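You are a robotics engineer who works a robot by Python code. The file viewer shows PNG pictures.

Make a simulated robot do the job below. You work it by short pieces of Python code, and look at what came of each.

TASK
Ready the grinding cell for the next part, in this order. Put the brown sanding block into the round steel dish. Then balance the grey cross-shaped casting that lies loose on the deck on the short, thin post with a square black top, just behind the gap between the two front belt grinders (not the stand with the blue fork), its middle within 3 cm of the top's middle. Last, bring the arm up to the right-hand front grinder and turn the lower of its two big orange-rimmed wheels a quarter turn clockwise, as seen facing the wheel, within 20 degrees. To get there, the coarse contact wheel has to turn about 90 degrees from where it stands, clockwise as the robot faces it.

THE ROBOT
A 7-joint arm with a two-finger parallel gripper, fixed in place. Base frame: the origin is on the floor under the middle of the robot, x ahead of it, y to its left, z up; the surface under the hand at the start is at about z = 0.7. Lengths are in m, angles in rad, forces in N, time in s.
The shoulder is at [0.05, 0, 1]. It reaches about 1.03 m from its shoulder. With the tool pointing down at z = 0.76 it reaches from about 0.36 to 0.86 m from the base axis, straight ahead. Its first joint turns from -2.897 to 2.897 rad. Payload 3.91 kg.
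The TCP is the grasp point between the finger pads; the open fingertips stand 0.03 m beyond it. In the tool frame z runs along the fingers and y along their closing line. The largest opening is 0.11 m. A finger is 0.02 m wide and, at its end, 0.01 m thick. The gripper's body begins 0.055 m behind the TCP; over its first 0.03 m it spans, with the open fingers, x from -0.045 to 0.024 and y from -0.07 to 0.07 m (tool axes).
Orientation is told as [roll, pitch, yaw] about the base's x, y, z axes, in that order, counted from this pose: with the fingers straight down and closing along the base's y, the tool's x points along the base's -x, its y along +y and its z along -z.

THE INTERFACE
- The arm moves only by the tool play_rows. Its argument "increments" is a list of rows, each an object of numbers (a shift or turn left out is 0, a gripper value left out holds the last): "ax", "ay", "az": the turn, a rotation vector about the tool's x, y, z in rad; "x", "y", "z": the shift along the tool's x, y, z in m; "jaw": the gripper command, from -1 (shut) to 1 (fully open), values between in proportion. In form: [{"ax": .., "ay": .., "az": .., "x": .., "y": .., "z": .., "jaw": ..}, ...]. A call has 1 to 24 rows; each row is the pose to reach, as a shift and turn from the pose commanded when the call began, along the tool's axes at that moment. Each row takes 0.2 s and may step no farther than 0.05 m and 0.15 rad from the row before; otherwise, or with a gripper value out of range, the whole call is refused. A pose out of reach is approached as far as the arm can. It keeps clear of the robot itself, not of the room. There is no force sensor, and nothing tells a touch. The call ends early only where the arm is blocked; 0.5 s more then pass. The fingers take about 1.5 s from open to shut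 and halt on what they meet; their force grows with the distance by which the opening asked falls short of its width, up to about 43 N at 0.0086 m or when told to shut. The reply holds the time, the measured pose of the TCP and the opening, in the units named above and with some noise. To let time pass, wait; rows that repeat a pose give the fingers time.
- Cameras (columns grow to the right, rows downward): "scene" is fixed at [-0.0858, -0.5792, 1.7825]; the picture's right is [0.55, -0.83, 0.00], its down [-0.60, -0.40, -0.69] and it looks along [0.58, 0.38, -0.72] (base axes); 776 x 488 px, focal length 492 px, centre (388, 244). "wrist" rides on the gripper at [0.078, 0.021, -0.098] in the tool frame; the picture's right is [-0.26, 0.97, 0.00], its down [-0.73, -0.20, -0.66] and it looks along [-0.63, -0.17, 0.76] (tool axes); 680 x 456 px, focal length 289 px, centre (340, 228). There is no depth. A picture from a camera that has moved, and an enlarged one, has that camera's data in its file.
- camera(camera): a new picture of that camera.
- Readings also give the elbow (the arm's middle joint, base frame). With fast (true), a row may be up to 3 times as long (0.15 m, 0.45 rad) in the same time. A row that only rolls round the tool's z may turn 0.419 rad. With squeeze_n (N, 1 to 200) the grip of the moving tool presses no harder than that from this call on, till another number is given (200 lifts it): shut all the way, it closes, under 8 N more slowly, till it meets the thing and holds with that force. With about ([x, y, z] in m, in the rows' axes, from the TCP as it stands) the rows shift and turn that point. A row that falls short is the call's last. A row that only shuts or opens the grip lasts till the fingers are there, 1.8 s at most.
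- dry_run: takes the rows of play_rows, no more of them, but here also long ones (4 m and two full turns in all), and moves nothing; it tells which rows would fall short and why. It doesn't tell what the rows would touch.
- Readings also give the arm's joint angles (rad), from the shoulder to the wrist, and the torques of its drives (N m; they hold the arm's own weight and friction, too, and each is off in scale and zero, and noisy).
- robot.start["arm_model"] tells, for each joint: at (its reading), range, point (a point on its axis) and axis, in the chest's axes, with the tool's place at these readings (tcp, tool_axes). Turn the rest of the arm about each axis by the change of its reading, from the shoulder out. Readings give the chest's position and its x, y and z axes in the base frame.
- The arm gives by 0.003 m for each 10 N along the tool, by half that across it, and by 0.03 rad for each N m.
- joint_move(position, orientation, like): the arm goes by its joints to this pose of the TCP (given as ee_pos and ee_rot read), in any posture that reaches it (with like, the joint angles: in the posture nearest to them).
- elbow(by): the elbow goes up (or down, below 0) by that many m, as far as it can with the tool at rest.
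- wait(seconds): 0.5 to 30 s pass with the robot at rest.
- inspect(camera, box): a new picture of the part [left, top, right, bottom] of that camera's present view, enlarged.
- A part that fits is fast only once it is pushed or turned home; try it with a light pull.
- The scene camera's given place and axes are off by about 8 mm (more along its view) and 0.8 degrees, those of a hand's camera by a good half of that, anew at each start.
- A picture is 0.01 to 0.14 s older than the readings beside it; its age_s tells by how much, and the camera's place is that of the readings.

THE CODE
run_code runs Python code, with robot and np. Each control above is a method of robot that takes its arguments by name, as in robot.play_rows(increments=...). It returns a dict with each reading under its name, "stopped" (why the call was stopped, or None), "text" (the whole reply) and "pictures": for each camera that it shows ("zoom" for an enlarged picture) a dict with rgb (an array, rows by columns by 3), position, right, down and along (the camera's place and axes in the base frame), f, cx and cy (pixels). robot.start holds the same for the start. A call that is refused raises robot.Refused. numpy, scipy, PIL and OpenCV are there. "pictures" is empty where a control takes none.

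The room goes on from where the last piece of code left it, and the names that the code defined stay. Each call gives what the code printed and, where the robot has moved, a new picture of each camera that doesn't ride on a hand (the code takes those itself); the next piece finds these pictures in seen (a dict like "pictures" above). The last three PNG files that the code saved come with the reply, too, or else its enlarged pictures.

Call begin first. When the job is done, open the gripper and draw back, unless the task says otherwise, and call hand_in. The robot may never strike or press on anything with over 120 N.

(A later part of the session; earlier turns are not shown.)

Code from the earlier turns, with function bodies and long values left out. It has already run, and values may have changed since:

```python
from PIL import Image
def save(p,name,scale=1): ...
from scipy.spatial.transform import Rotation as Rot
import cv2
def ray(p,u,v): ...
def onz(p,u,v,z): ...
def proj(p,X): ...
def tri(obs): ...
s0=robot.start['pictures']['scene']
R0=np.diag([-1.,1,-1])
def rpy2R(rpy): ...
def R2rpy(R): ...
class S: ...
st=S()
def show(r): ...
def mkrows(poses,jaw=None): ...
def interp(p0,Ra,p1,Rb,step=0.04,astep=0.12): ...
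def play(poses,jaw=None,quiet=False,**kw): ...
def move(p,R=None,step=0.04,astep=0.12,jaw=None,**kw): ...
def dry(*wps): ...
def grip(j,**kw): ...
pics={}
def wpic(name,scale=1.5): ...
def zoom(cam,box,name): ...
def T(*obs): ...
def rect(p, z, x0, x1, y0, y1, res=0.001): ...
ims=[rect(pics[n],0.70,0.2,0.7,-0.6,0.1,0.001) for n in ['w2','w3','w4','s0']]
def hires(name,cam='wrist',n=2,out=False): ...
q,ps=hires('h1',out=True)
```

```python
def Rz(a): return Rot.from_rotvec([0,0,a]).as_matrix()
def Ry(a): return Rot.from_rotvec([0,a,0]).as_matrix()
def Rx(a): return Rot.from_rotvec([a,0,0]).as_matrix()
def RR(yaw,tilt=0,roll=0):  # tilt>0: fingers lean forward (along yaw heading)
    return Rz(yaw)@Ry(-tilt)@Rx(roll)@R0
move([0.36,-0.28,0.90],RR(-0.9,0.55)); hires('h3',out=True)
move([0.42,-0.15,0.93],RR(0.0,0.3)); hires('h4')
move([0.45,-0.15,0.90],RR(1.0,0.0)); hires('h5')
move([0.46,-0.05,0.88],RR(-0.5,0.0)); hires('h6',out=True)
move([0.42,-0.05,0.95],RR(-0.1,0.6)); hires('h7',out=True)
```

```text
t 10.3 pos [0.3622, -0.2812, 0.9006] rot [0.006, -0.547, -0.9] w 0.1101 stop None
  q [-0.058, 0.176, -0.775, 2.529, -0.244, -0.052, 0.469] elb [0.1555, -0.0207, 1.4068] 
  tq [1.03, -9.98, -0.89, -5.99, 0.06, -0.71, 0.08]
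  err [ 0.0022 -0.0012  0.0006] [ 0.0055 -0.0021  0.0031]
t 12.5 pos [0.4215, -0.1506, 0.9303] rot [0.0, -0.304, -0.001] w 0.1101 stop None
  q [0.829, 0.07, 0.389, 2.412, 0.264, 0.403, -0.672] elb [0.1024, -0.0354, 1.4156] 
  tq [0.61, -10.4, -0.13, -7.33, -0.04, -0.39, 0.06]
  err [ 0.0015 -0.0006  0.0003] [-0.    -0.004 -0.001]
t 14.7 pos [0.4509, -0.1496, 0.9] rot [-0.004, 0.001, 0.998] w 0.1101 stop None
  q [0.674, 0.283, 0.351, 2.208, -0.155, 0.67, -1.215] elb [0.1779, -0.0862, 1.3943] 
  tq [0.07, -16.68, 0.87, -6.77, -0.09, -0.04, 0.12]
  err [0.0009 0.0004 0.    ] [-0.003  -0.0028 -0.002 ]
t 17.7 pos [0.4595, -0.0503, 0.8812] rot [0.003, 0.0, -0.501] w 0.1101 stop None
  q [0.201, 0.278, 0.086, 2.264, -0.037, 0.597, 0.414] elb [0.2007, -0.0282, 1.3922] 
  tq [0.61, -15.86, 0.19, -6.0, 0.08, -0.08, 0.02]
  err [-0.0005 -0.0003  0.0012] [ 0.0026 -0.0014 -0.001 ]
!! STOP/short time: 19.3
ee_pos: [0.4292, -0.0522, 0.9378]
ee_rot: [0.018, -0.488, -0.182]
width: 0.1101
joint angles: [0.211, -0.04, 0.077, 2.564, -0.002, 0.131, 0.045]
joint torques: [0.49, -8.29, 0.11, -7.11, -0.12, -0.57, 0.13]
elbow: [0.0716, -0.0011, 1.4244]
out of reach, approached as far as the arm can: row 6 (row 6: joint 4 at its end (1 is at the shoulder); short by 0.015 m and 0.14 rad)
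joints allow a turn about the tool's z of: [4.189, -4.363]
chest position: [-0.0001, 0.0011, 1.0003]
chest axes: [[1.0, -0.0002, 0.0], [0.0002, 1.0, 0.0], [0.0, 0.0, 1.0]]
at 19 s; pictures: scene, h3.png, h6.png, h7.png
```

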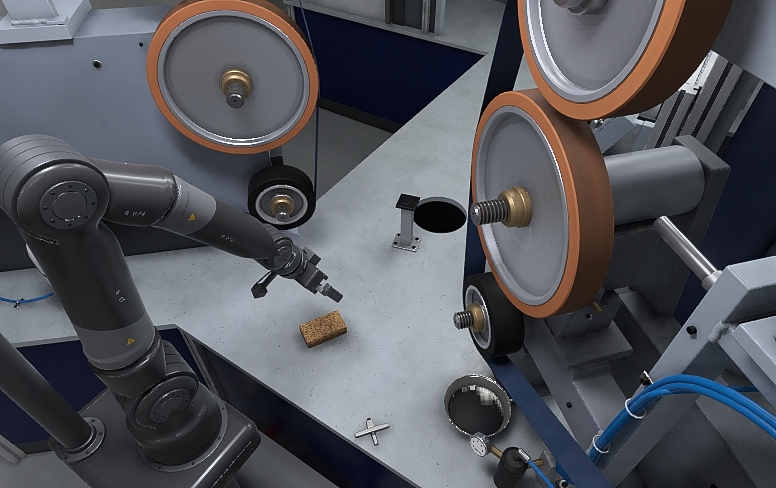

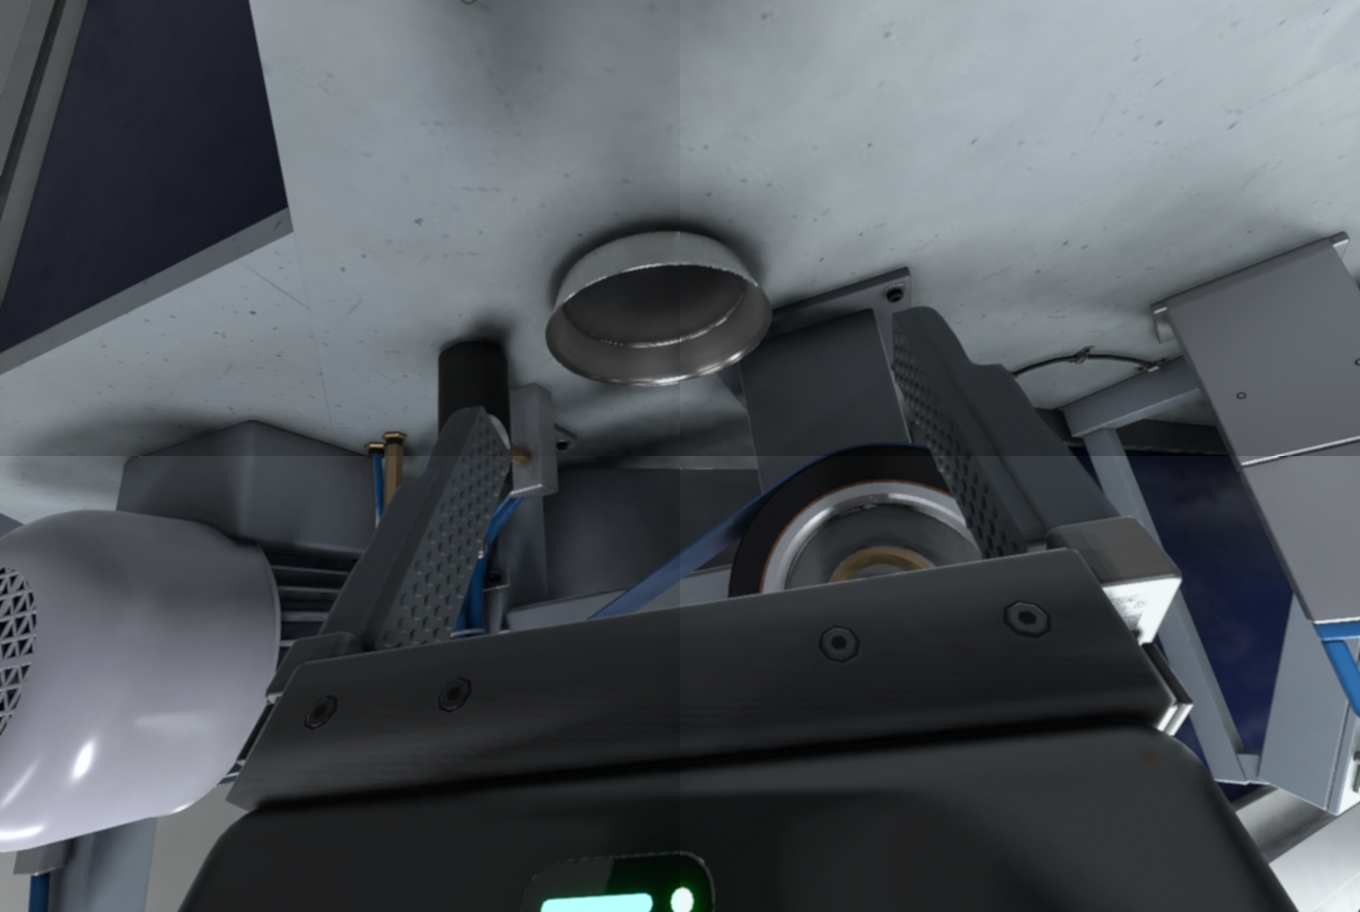

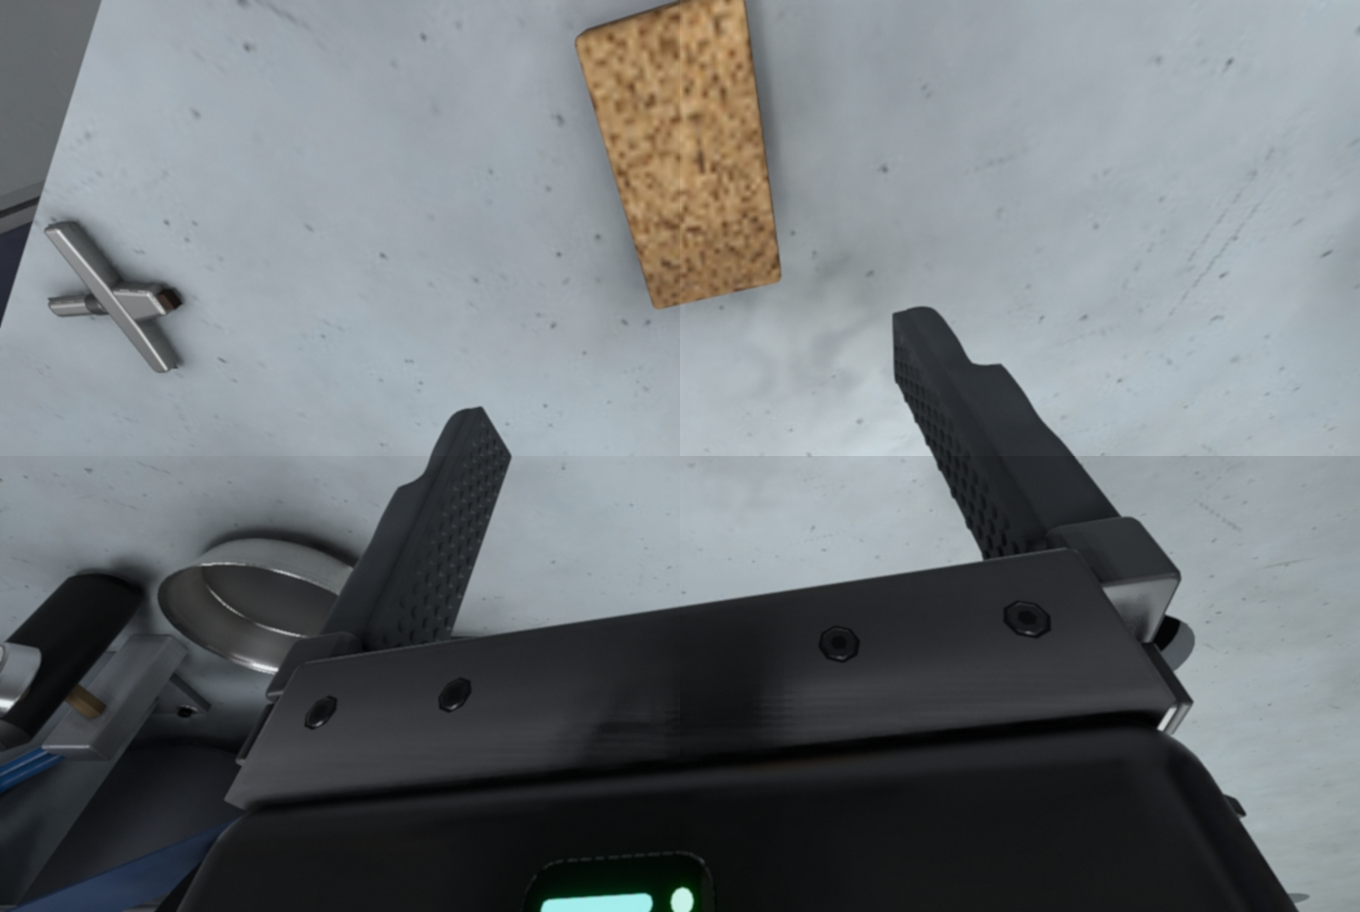

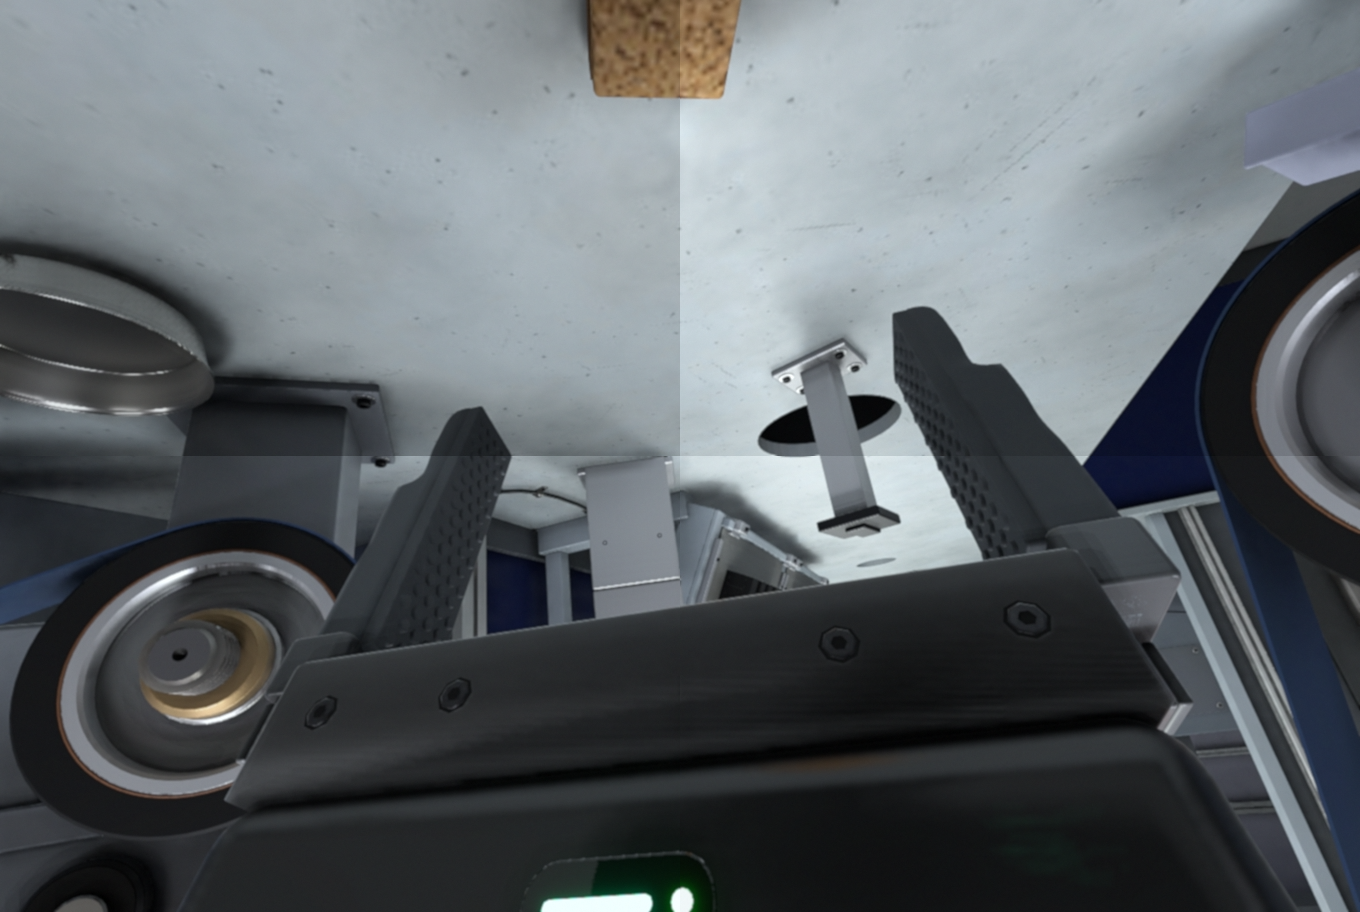

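```python
from scipy.optimize import least_squares
from scipy import ndimage as ndi
# gripper mask in hires wrist image (open gripper)
mask=np.ones((912,1360),np.uint8)
cv2.fillPoly(mask,[np.array([(150,912),(215,790),(260,660),(310,620),(390,475),(450,395),(495,398),(525,455),(465,625),(970,550),(880,385),(880,300),(940,295),(985,355),(1015,355),(1125,505),(1195,565),(1210,700),(1330,912)])],0)
mask[:,677:683]=0; mask[453:459,:]=0
EXT=(0.26,0.85,-0.55,0.2); RES=0.0007
def rectg(p,z,m=None):
    g=cv2.cvtColor(p['rgb'],cv2.COLOR_RGB2GRAY).astype(np.float32)
    x0,x1,y0,y1=EXT
    xs=np.arange(x1,x0,-RES); ys=np.arange(y1,y0,-RES)
    X,Y=np.meshgrid(xs,ys,indexing='ij')
    D=np.stack([X,Y,np.full_like(X,z)],-1)-p['position']
    zz=D@p['along']; u=p['cx']+p['f']*(D@p['right'])/zz; v=p['cy']+p['f']*(D@p['down'])/zz
    u[zz<0.01]=-100
    u=(u-0.5).astype(np.float32);v=(v-0.5).astype(np.float32)
    r=cv2.remap(g,u,v,cv2.INTER_CUBIC)
    mm=cv2.remap(np.ones_like(g,np.uint8) if m is None else m,u,v,cv2.INTER_NEAREST)
    rgb=cv2.remap(p['rgb'],u,v,cv2.INTER_LINEAR).astype(int)
    hp=(cv2.GaussianBlur(r,(0,0),1.2)-cv2.GaussianBlur(r,(0,0),5))/(cv2.GaussianBlur(r,(0,0),5)+5)
    mm=(mm>0)&(np.abs(hp)<0.3)&(rgb[...,0]<rgb[...,2]+8)&(cv2.GaussianBlur(r,(0,0),2)>90)
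    mm=ndi.binary_erosion(mm,iterations=8)
    return (hp*mm).astype(np.float32),mm
def pix2w(i,j,z): return np.array([EXT[1]-i*RES,EXT[3]-j*RES,z])
ref,refm=rectg(pics['hs0'],0.70)
names=['h1','h2','h3','h4','h5','h6','h7']
matches=[]
for n in names:
    a,am=rectg(pics[n],0.70,mask); c=0; H=30;Sr=45; ds=[]
    for i in range(H,a.shape[0]-H,30):
        for j in range(H,a.shape[1]-H,30):
            if am[i-H:i+H+1,j-H:j+H+1].mean()<0.98: continue
            if np.linalg.norm(pix2w(i,j,0.7)-pics[n]['position'])>0.55: continue
            i0=max(0,i-H-Sr);j0=max(0,j-H-Sr)
            win=ref[i0:i+H+Sr+1,j0:j+H+Sr+1]
            cc=cv2.matchTemplate(win,a[i-H:i+H+1,j-H:j+H+1],cv2.TM_CCOEFF_NORMED)
            k=np.unravel_index(np.argmax(cc),cc.shape)
            if cc[k]<0.6 or min(k)==0 or k[0]==cc.shape[0]-1 or k[1]==cc.shape[1]-1: continue
            def sp(a,b,c): return 0.5*(a-c)/(a-2*b+c)
            ii=i0+k[0]+H+sp(cc[k[0]-1,k[1]],cc[k],cc[k[0]+1,k[1]]); jj=j0+k[1]+H+sp(cc[k[0],k[1]-1],cc[k],cc[k[0],k[1]+1])
            matches.append((n,proj(pics[n],pix2w(i,j,0.7)),proj(pics['hs0'],pix2w(ii,jj,0.7)))); ds.append(((ii-i)*RES,(jj-j)*RES))
    print(n,len(ds),np.median(ds,0),np.std(ds,0))
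```

```text
h1 110 [ 0.0163 -0.0061] [0.0051 0.0032]
h2 81 [ 0.0204 -0.0049] [0.0074 0.0028]
h3 76 [ 0.0209 -0.0083] [0.0076 0.0025]
h4 131 [0.0243 0.0034] [0.0034 0.0044]
h5 101 [0.0223 0.0114] [0.0062 0.0057]
h6 98 [0.0232 0.0025] [0.0057 0.0034]
h7 119 [ 0.0269 -0.    ] [0.0098 0.0055]
at 19 s; pictures: none, as the robot has not moved
```

```python
def corr(p,dp,dr):
    # correction in the camera's own axes
    C=np.stack([p['right'],p['down'],p['along']],1)
    U,_,Vt=np.linalg.svd(C); C=U@Vt
    C2=C@Rot.from_rotvec(dr).as_matrix()
    q=dict(p); q['position']=p['position']+C@dp; q['right'],q['down'],q['along']=C2.T
    return q
M={n:(np.array([m[1] for m in matches if m[0]==n]),np.array([m[2] for m in matches if m[0]==n])) for n in names}
def onzv(p,uv,z):
    d=p['along']+np.outer((uv[:,0]-p['cx'])/p['f'],p['right'])+np.outer((uv[:,1]-p['cy'])/p['f'],p['down'])
    return p['position']+d*((z-p['position'][2])/d[:,2])[:,None]
def res(x,full=False):
    out=[]; sc=corr(pics['hs0'],x[6:9],x[9:12]); z=x[12]
    for k,n in enumerate(names):
        e=x[13+6*k:19+6*k]
        w=corr(pics[n],x[:3]+e[:3],x[3:6]+e[3:])
        d=(onzv(w,M[n][0],z)-onzv(sc,M[n][1],z))[:,:2]
        if full: print(n,np.median(np.abs(d),0),e)
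        out.append(d.ravel()/0.001)
    pri=np.concatenate([x[:3]/0.004,x[3:6]/0.006,x[6:9]/0.008,x[9:12]/0.012]+[np.r_[x[13+6*k:16+6*k]/0.0005,x[16+6*k:19+6*k]/0.0015] for k in range(len(names))])
    o=np.concatenate(out); o=np.sign(o)*np.sqrt(np.log1p(o**2))
    return np.r_[o,pri]
x0=np.zeros(13+6*len(names));x0[12]=0.7
sol=least_squares(res,x0,x_scale=0.005)
res(sol.x,True);print(sol.x[:13])
cov=np.linalg.inv(sol.jac.T@sol.jac);print(np.sqrt(np.diag(cov))[:13])
CAL=sol.x[:13].copy()
```

```text
h1 [0.0001 0.0001] [ 0.0002 -0.0004  0.0003  0.0011 -0.0007  0.0005]
h2 [0.0001 0.0001] [-0.0002 -0.0002  0.0002  0.0003 -0.0004 -0.0009]
h3 [0.0002 0.0001] [ 0.0002 -0.0001 -0.0001  0.0002  0.0008 -0.0002]
h4 [0.0002 0.0001] [ 0.0001  0.0007 -0.0002 -0.0016  0.0008 -0.0008]
h5 [0.0001 0.0001] [ 0.     -0.     -0.0001  0.0001  0.0001  0.0001]
h6 [0.0001 0.0001] [-0.0002  0.0002 -0.0002 -0.0006 -0.0004  0.0005]
h7 [0.0002 0.0001] [-0.0001 -0.0003 -0.0001  0.0007 -0.0005  0.0005]
[-0.0001 -0.0046 -0.0094  0.0014 -0.0039 -0.004  -0.0032  0.0066 -0.0082
  0.0162  0.0088  0.0072  0.6991]
[0.0004 0.0008 0.0008 0.0009 0.0016 0.0014 0.0018 0.0015 0.0028 0.001
 0.0017 0.0015 0.0013]
at 19 s; pictures: none, as the robot has not moved
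```

```python
def C(n):
    p=pics[n] if isinstance(n,str) else n
    if np.linalg.norm(p['position']-s0['position'])<1e-3: return corr(p,CAL[6:9],CAL[9:12])
    return corr(p,CAL[:3],CAL[3:6])
def T(*obs):
    return tri([(C(n),u/(1.5 if n[0]=='w' else 1),v/(1.5 if n[0]=='w' else 1)) for n,u,v in obs])
p=pics['h6'];Rm=rpy2R(p['ee'][1]);pm=np.array(p['ee'][0])
for t in [(0.01,0.055,0.03),(-0.01,0.055,0.03),(0.01,-0.055,0.03),(-0.01,-0.055,0.03)]:
    print(t,proj(p,pm+Rm@t),proj(C(p),pm+Rm@t))
print('block',T(('h6',657,309),('h7',594,97),('w2',490,194),('w3',627,158)),T(('h6',781,280),('h7',724,98),('w2',555,212),('w3',713,123)),T(('h6',575,40),('w2',524,54),('w1',555,72)))
ims=[rect(C(n),0.726,0.37,0.55,-0.12,0.06,0.0004) for n in ['h4','h5','h6','hs0']]
Image.fromarray(np.vstack([np.hstack(ims[:2]),np.hstack(ims[2:])])).save('r.png')
ims=[rect(C(n),0.745,0.37,0.59,-0.58,-0.36,0.0005) for n in ['h1','h2','h3','h7','h4','hs0']]
Image.fromarray(np.vstack([np.hstack(ims[:3]),np.hstack(ims[3:])])).save('r2.png')
```

```text
(0.01, 0.055, 0.03) [902.3716 284.7112] [891.0477 316.3405]
(-0.01, 0.055, 0.03) [903.4304 357.8673] [893.003  382.6369]
(0.01, -0.055, 0.03) [467.2487 387.9437] [482.7286 408.6523]
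(-0.01, -0.055, 0.03) [502.0263 444.7492] [514.3741 460.9168]
block (array([ 0.4749, -0.0842,  0.7306]), [0.002000270782780325, 0.0016701629733252787, 0.0008849954011347357, 0.001569820362988015]) (array([ 0.5055, -0.0328,  0.7298]), [0.000378104079398795, 0.0005396036634300166, 0.000329710461447589, 0.0008603533578700693]) (array([ 0.3827, -0.0321,  0.7183]), [0.001438083450546182, 0.0007286972378082785, 0.0013554653398195318])
at 19 s; pictures: r.png, r2.png
```

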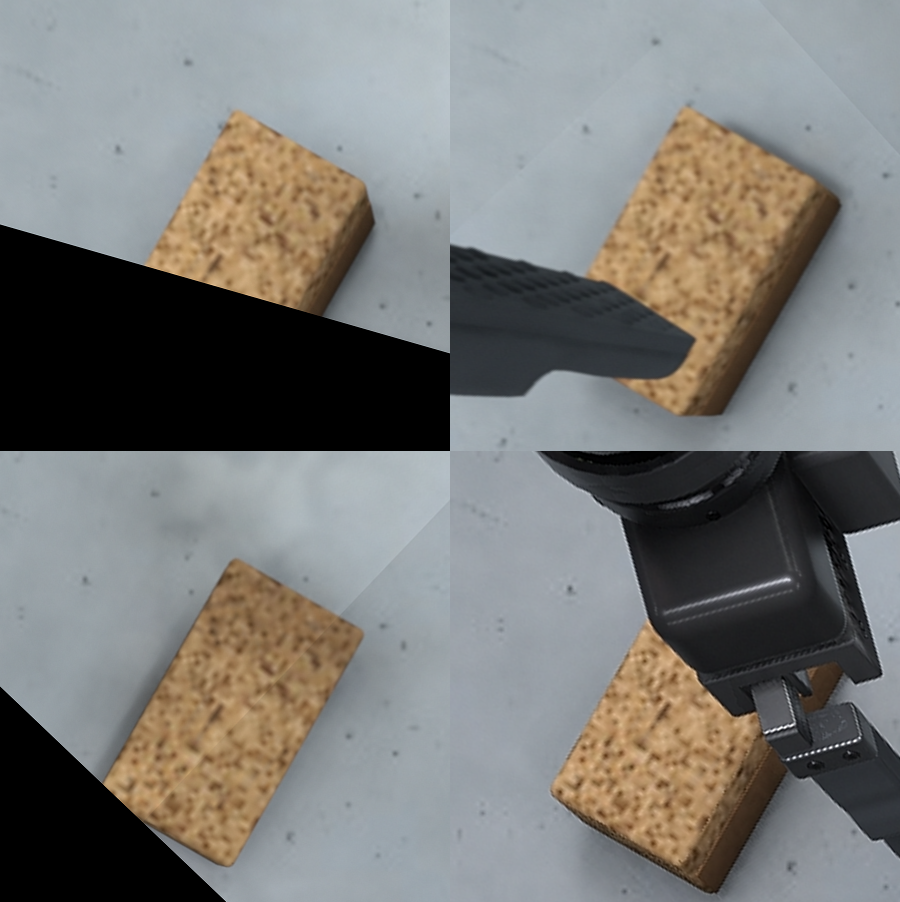

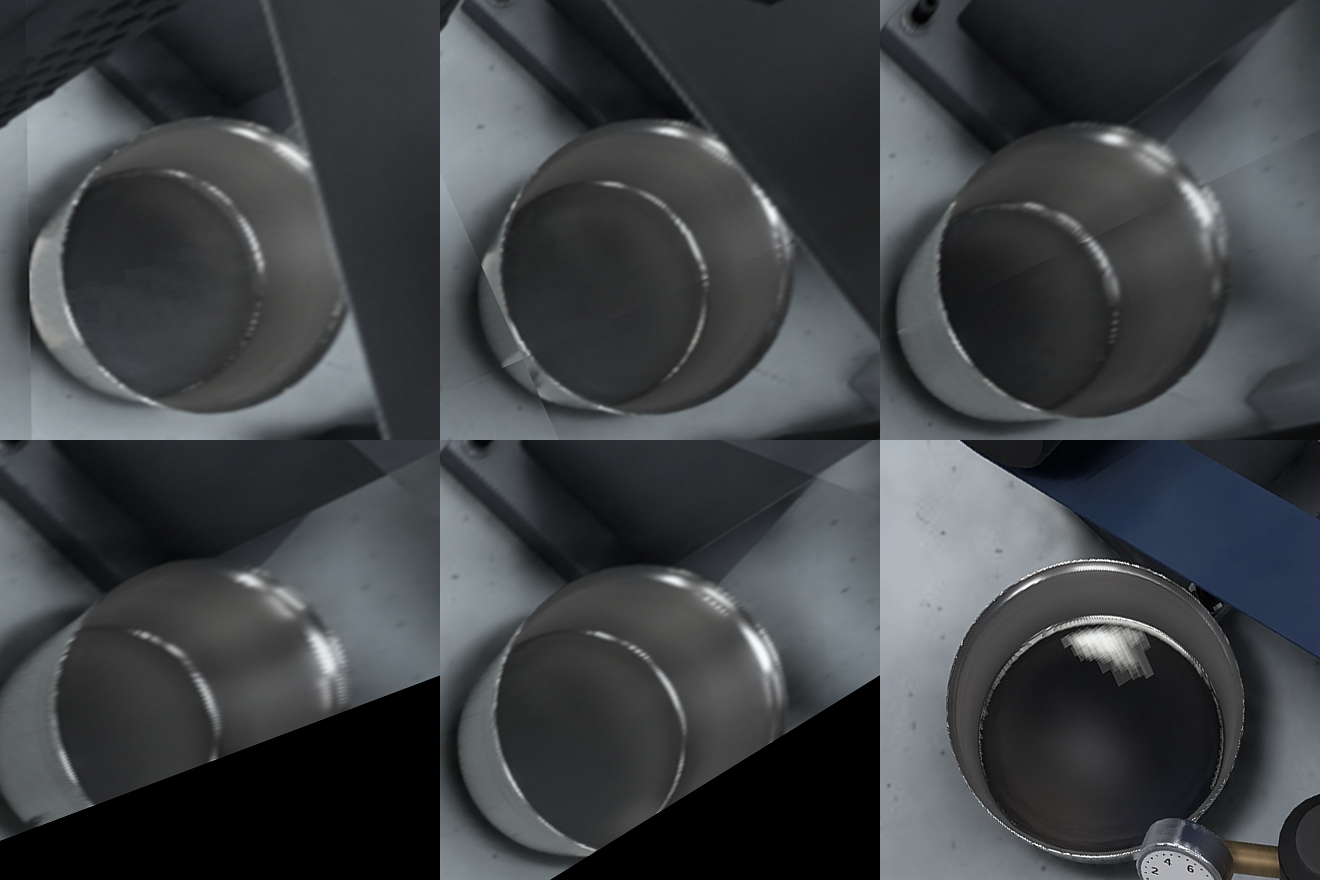

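```python
move([0.42,-0.08,1.0],RR(-0.3,0.1))
move([0.33,-0.15,1.2],RR(-0.8,0.7))
hires('h8',out=True)
hires('hs1','scene',4)
Image.fromarray(pics['hs1']['rgb'][1000:1952,1600:2700]).save('c1.png')
Image.fromarray(pics['hs1']['rgb'][250:1350,1750:2850]).save('c2.png')
```

```text
t 20.5 pos [0.4207, -0.0803, 1.0] rot [0.002, -0.092, -0.304] w 0.1101 stop None
  q [0.25, -0.04, 0.04, 2.279, -0.005, 0.81, 0.098] elb [0.0724, -0.0054, 1.4232] 
  tq [0.1, -9.6, -0.08, -8.35, -0.01, -0.08, 0.09]
  err [ 0.0007 -0.0003  0.    ] [ 0.0043  0.007  -0.0038]
t 22.4 pos [0.3313, -0.1494, 1.2014] rot [0.003, -0.695, -0.801] w 0.1101 stop None
  q [0.396, -0.602, 0.061, 2.295, -0.349, 0.84, 0.618] elb [-0.1389, 0.0839, 1.366] 
  tq [0.76, 1.96, -0.01, -10.16, -0.38, -0.61, 0.07]
  err [0.0013 0.0006 0.0014] [0.0052 0.0018 0.0009]
at 22 s; pictures: scene, h8.png, c1.png, c2.png
```

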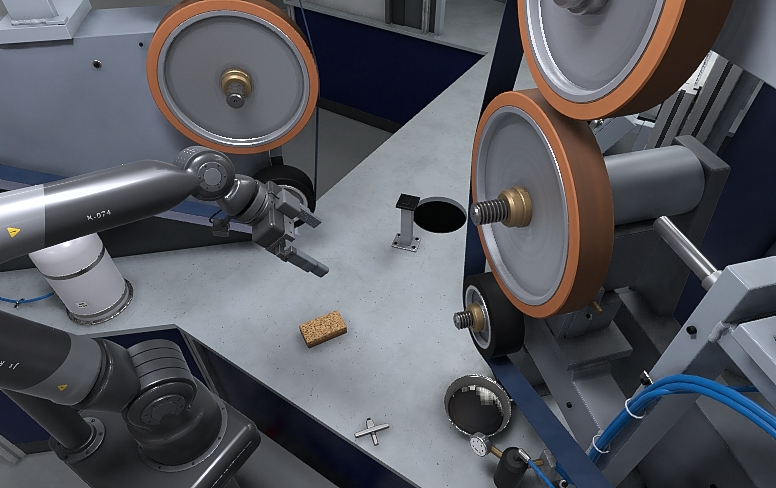

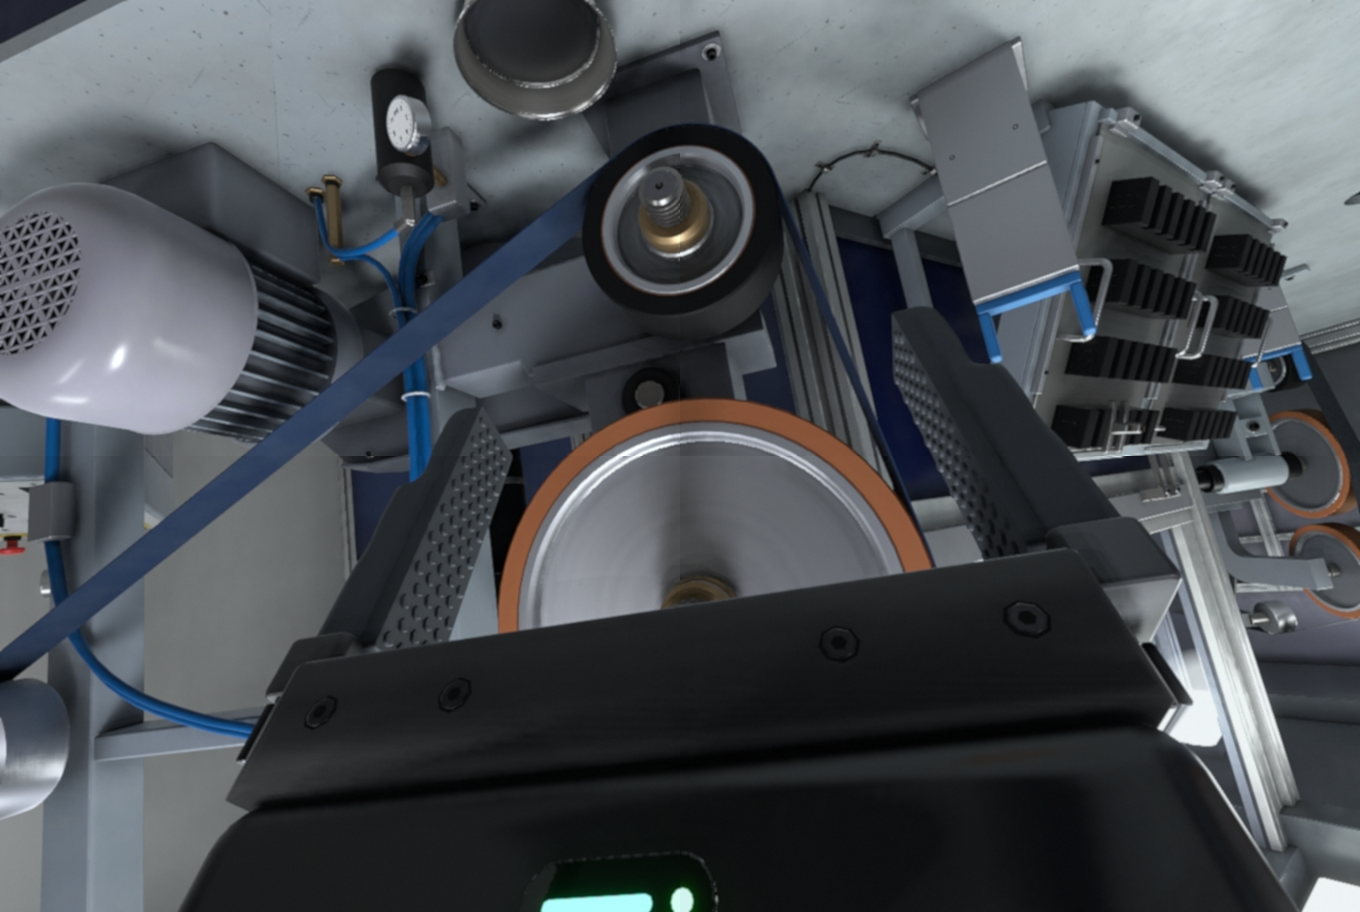

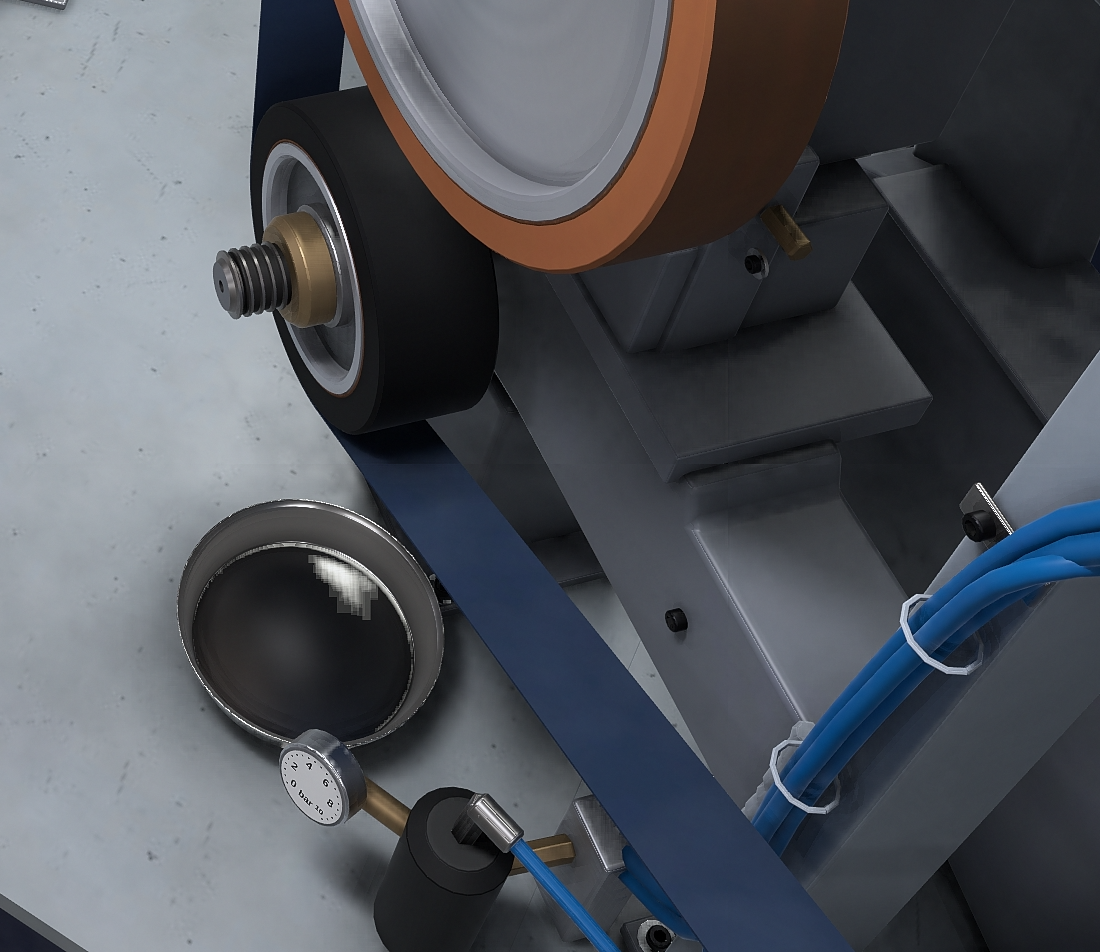

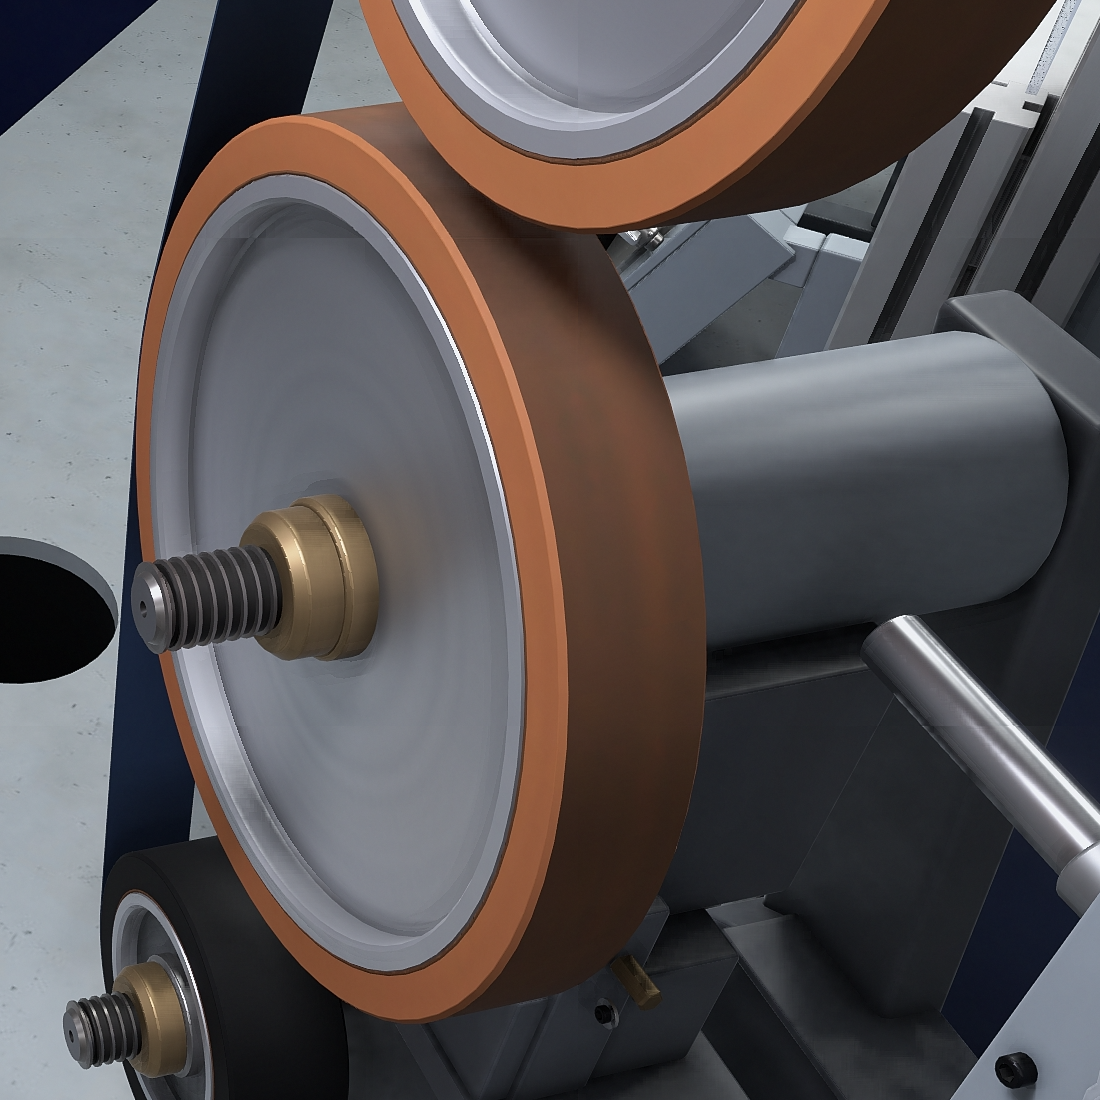

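```python
def fitcirc(obs,c0,az0,r0,freeel=False):
    def f(x):
        el=x[5] if freeel else 0
        n=np.array([np.cos(x[3])*np.cos(el),np.sin(x[3])*np.cos(el),np.sin(el)]);o=[]
        for nm,pts in obs:
            p=C(nm)
            for u,v in pts:
                a,d=ray(p,u,v);t=((x[:3]-a)@n)/(d@n);X=a+t*d
                o.append(np.linalg.norm(X-x[:3])-x[4])
        return np.r_[o,x[5]*1e-4]
    s=least_squares(f,np.r_[c0,az0,r0,0]);print(s.x,np.degrees(s.x[3]),np.abs(s.fun).max(),s.fun.std());return s.x
off=lambda pts,a,b:[(u+a,v+b) for u,v in pts]
bigS=off([(287,173),(340,190),(400,252),(450,340),(500,465),(524,600),(526,720),(508,840),(470,925),(430,962),(385,973),(330,955),(275,900),(230,820),(152,500),(152,420),(165,320),(200,235),(240,190)],1750,250)
bigW=[(708,421),(640,432),(580,467),(540,520),(520,590),(518,625),(780,436),(840,475),(885,530),(903,568)]
big=fitcirc([('hs1',bigS),('h8',bigW)],[0.52,-0.44,1.265],2.3,0.16)
fitcirc([('hs1',bigS),('h8',bigW)],[0.52,-0.44,1.265],2.3,0.16,True)
sm=fitcirc([('hs1',off([(285,139),(320,165),(350,230),(366,310),(362,370),(342,396),(310,370),(262,220),(264,170)],1600,1000)),('h8',[(680,145),(755,205),(675,296),(601,230),(620,175),(730,160),(735,268),(625,280)])],[0.55,-0.42,0.93],2.3,0.06)
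print('big bolt',T(('hs1',143+1750,610+250),('w1',24,613),('w0',409,456)))
print('small bolt',T(('hs1',221+1600,285+1000),('h8',659,185),('h7',180,654)))
print('gauge',T(('hs1',312+1600,785+1000),('h8',401,124)))
print('cyl top',T(('hs1',465+1600,828+1000),('h8',405,180)))
print('post top',T(('hs1',408*4,201*4),('h7',862,527)))
Image.fromarray(pics['hs1']['rgb'][700:1050,1500:1850]).resize((1050,1050),Image.LANCZOS).save('c1.png')
```

```text
[ 0.5099 -0.4299  1.2702  2.3906  0.1573  0.    ] 136.97058226002278 0.002936769021484903 0.001101841223786554
[ 0.5099 -0.4299  1.2702  2.3907  0.1575 -0.0021] 136.978629908081 0.0028958591718261373 0.0010841779600953233
[ 0.5366 -0.4029  0.9348  2.3982  0.07    0.    ] 137.4084230450644 0.0033031692588979394 0.001513220318087866
big bolt (array([ 0.4619, -0.383 ,  1.2704]), [0.0007281268957890957, 0.0013957182599274706, 0.002029260566159801])
small bolt (array([ 0.5   , -0.3681,  0.9338]), [0.0004165094512463304, 0.0006420784139851815, 0.0003950432087321056])
gauge (array([ 0.3412, -0.514 ,  0.8111]), [0.00010314923637102295, 0.00010314923637103486])
cyl top (array([ 0.3565, -0.5852,  0.8152]), [0.00359718566662555, 0.0035971856666255826])
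post top (array([ 0.8485, -0.043 ,  0.8702]), [0.0004128646067890841, 0.00041286460678926026])
at 22 s; pictures: c1.png
```

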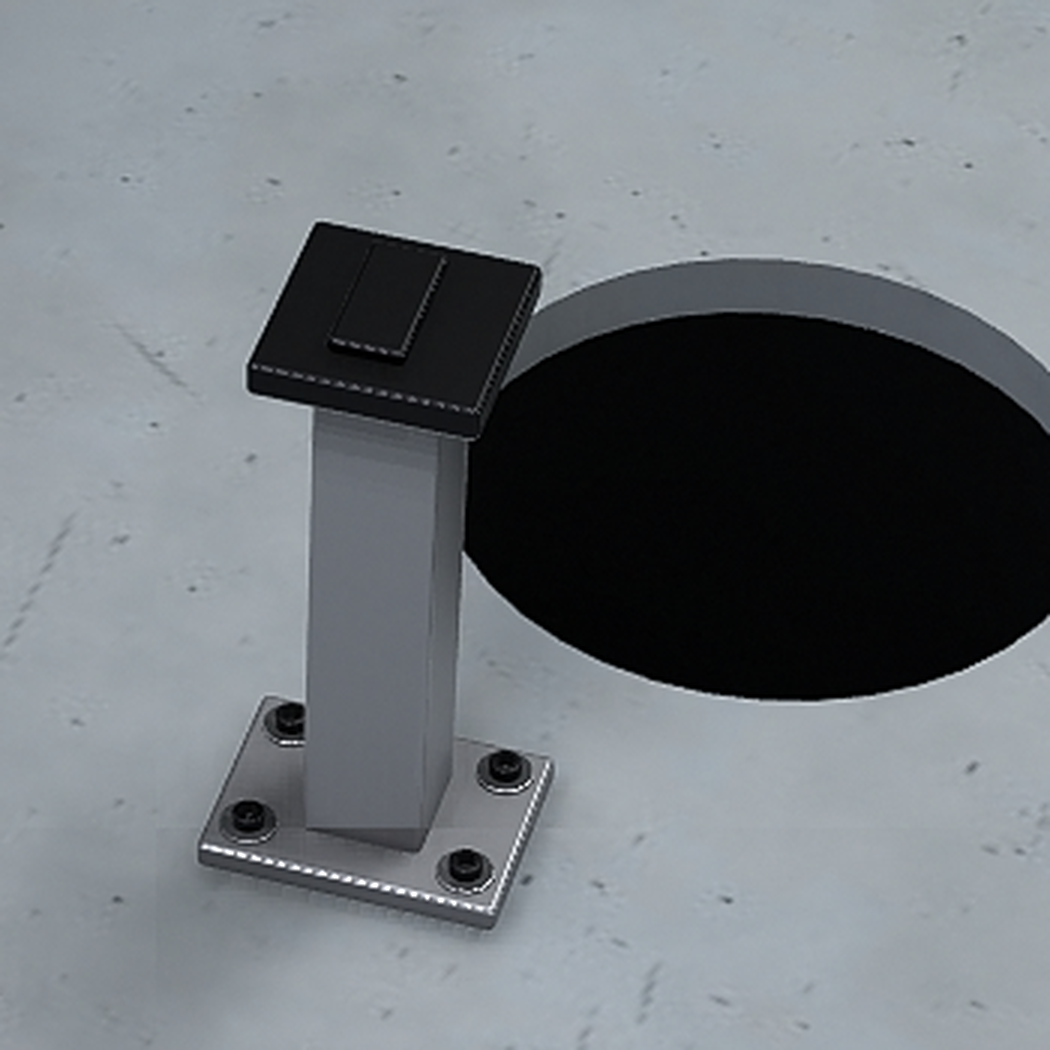

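```python
BC=np.array([0.445,-0.033]); byaw=-0.523
DC=np.array([0.4563,-0.4675])
hd=lambda a:np.array([np.cos(a),np.sin(a),0])
tilt=0.62
yg=byaw+np.pi
Pg=np.r_[BC,0.736]-0.015*hd(yg); Rg=RR(yg,tilt)
yd=-0.80
Pd=np.r_[DC,0.74]-0.015*hd(yd); Rd=RR(yd,tilt)
dry(([0.45,-0.05,1.0],RR(0,0)),([0.47,-0.05,0.95],RR(1.3,0)),([0.47,-0.05,0.9],RR(yg,0)),(Pg+[0,0,0.1],Rg),(Pg,Rg),(Pg+[0,0,0.12],Rg),([0.45,-0.1,0.9],RR(yg,0)),([0.45,-0.1,0.9],RR(1,0)),([0.42,-0.2,0.88],RR(yd,0)),(Pd-0.14*hd(yd)+[0,0,0.08],Rd),(Pd+[0,0,0.055],Rd),(Pd,Rd))
```

```text
every row is in reach
at 22 s; pictures: scene
```

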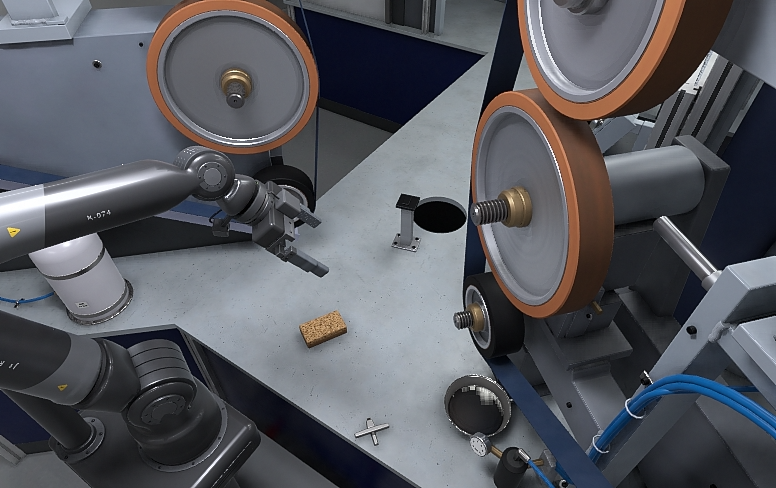

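```python
move([0.45,-0.05,1.0],RR(0,0),quiet=True)
move([0.47,-0.05,0.95],RR(1.3,0),quiet=True)
move([0.47,-0.05,0.9],RR(yg,0),quiet=True)
move(Pg+[0,0,0.08],Rg)
hires('h9',out=True)
ims=[rect(C(n),0.729,0.37,0.55,-0.12,0.06,0.0004) for n in ['h9','h6','hs1']]
Image.fromarray(np.hstack(ims)).save('r.png')
```

```text
t 31.7 pos [0.4582, -0.0396, 0.8142] rot [-0.005, -0.624, 2.621] w 0.1101 stop None
  q [0.403, 0.67, 0.258, 1.967, 0.065, 1.107, -2.817] elb [0.3223, -0.1063, 1.3046] 
  tq [-0.16, -23.09, 1.95, -4.72, 0.26, 0.71, 0.16]
  err [ 0.0002  0.0009 -0.0018] [ 0.0055  0.0014 -0.0005]
at 32 s; pictures: scene, h9.png, r.png
```

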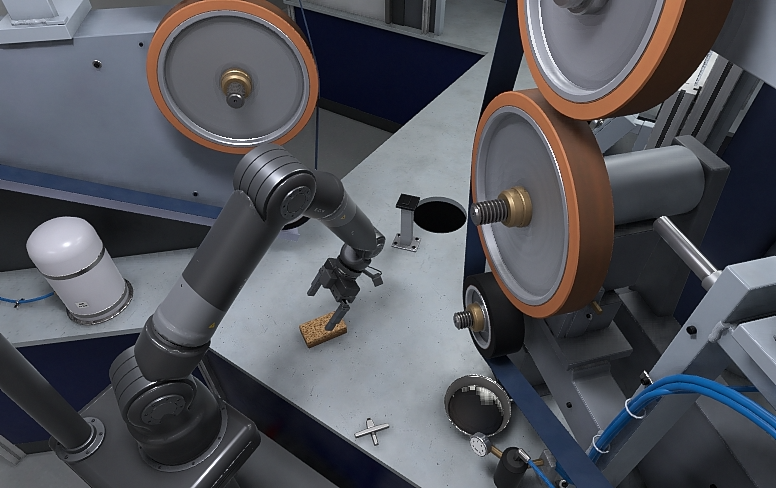

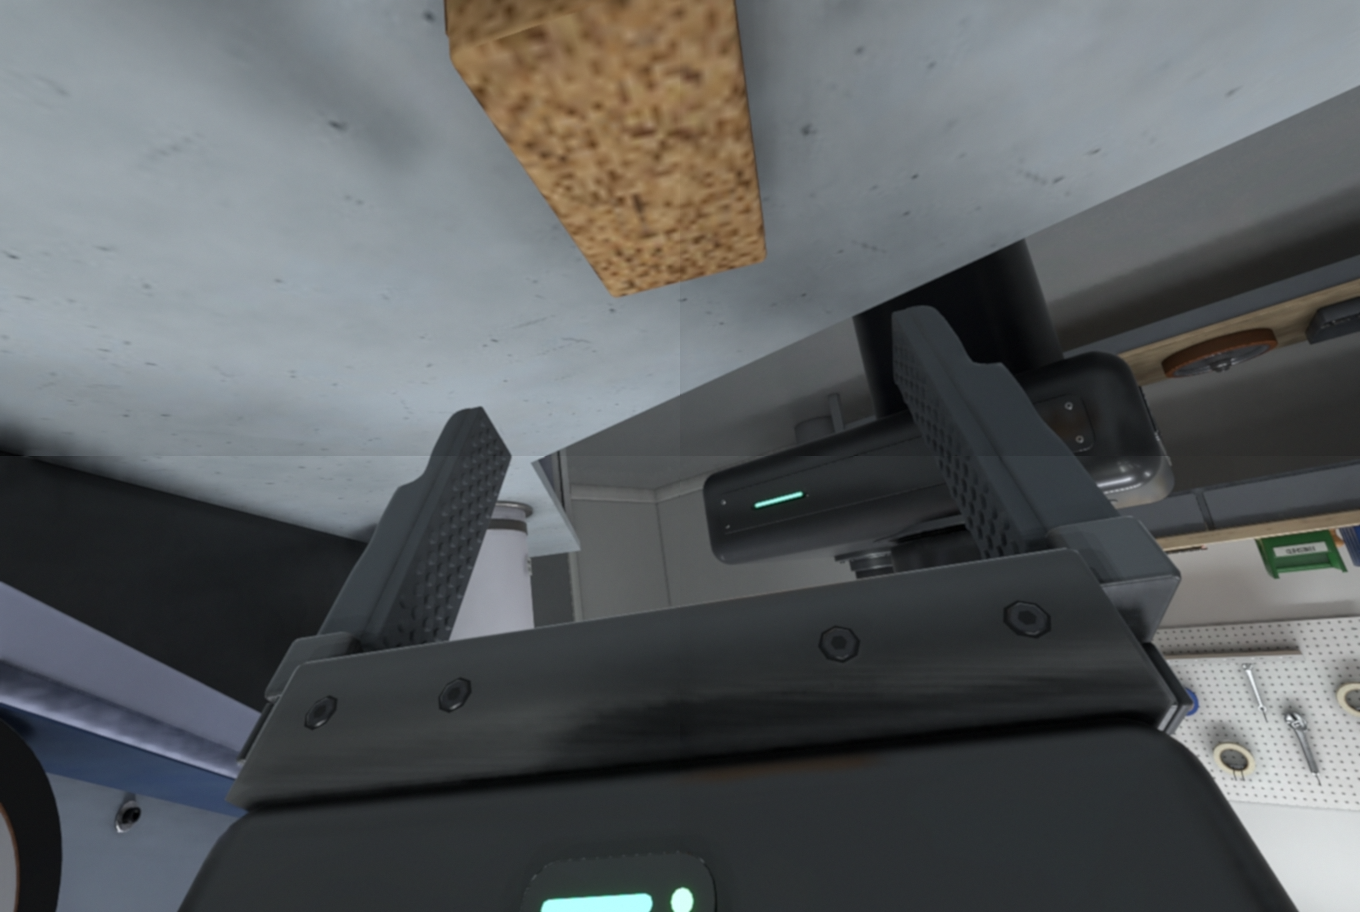

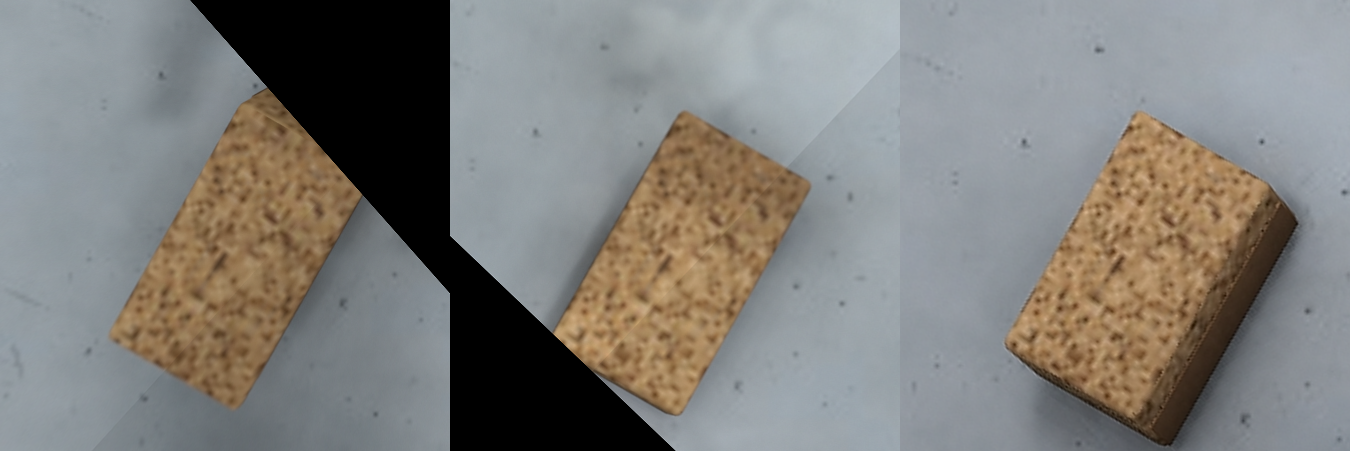

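```python
BC=np.array([0.445,-0.034]); Pg=np.r_[BC,0.736]-0.015*hd(yg)
move(Pg+[0,0,0.03],Rg,step=0.025,jaw=0.6,quiet=True)
move(Pg,Rg,step=0.01)
r=grip(-1,squeeze_n=25)
r=robot.wait(seconds=0.6); show(r); st.last=r
Gp=np.array(r['ee_pos']);GR=rpy2R(r['ee_rot'])
wpic('w5')
move(Pg+[0,0,0.06],Rg,step=0.02)
wpic('w6')
zoom('scene',[270,260,400,370],'z1')
```

```text
t 33.9 pos [0.4578, -0.0399, 0.7352] rot [-0.005, -0.626, 2.621] w 0.0881 stop None
  q [0.428, 0.845, 0.288, 1.937, -0.009, 0.974, -2.782] elb [0.3633, -0.1291, 1.2495] 
  tq [0.45, -24.45, 2.28, -4.01, 0.12, 0.54, 0.08]
  err [-0.0002  0.0016 -0.0008] [ 0.0065  0.0032 -0.0005]
t 35.9 pos [0.4582, -0.0399, 0.7357] rot [-0.003, -0.624, 2.621] w 0.0613 stop None
  q [0.428, 0.843, 0.288, 1.937, -0.009, 0.976, -2.782] elb [0.3633, -0.1291, 1.2495] 
  tq [0.15, -25.22, 2.52, -3.64, 0.21, 0.67, 0.1]
t 36.5 pos [0.4582, -0.0399, 0.7353] rot [-0.005, -0.626, 2.621] w 0.0612 stop None
  q [0.428, 0.845, 0.288, 1.936, -0.009, 0.976, -2.782] elb [0.3633, -0.1291, 1.2495] 
  tq [0.33, -25.18, 2.51, -3.89, 0.22, 0.66, 0.08]
t 37.7 pos [0.4576, -0.0384, 0.796] rot [-0.003, -0.626, 2.621] w 0.0612 stop None
  q [0.454, 0.721, 0.323, 1.96, 0.012, 1.075, -2.772] elb [0.3286, -0.1221, 1.2918] 
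  tq [0.0, -23.55, 2.54, -4.94, 0.19, 0.71, 0.14]
  err [-0.0004  0.0031  0.    ] [0.0051 0.004  0.0007]
at 38 s; pictures: scene, w5.png, w6.png, z1.png
```

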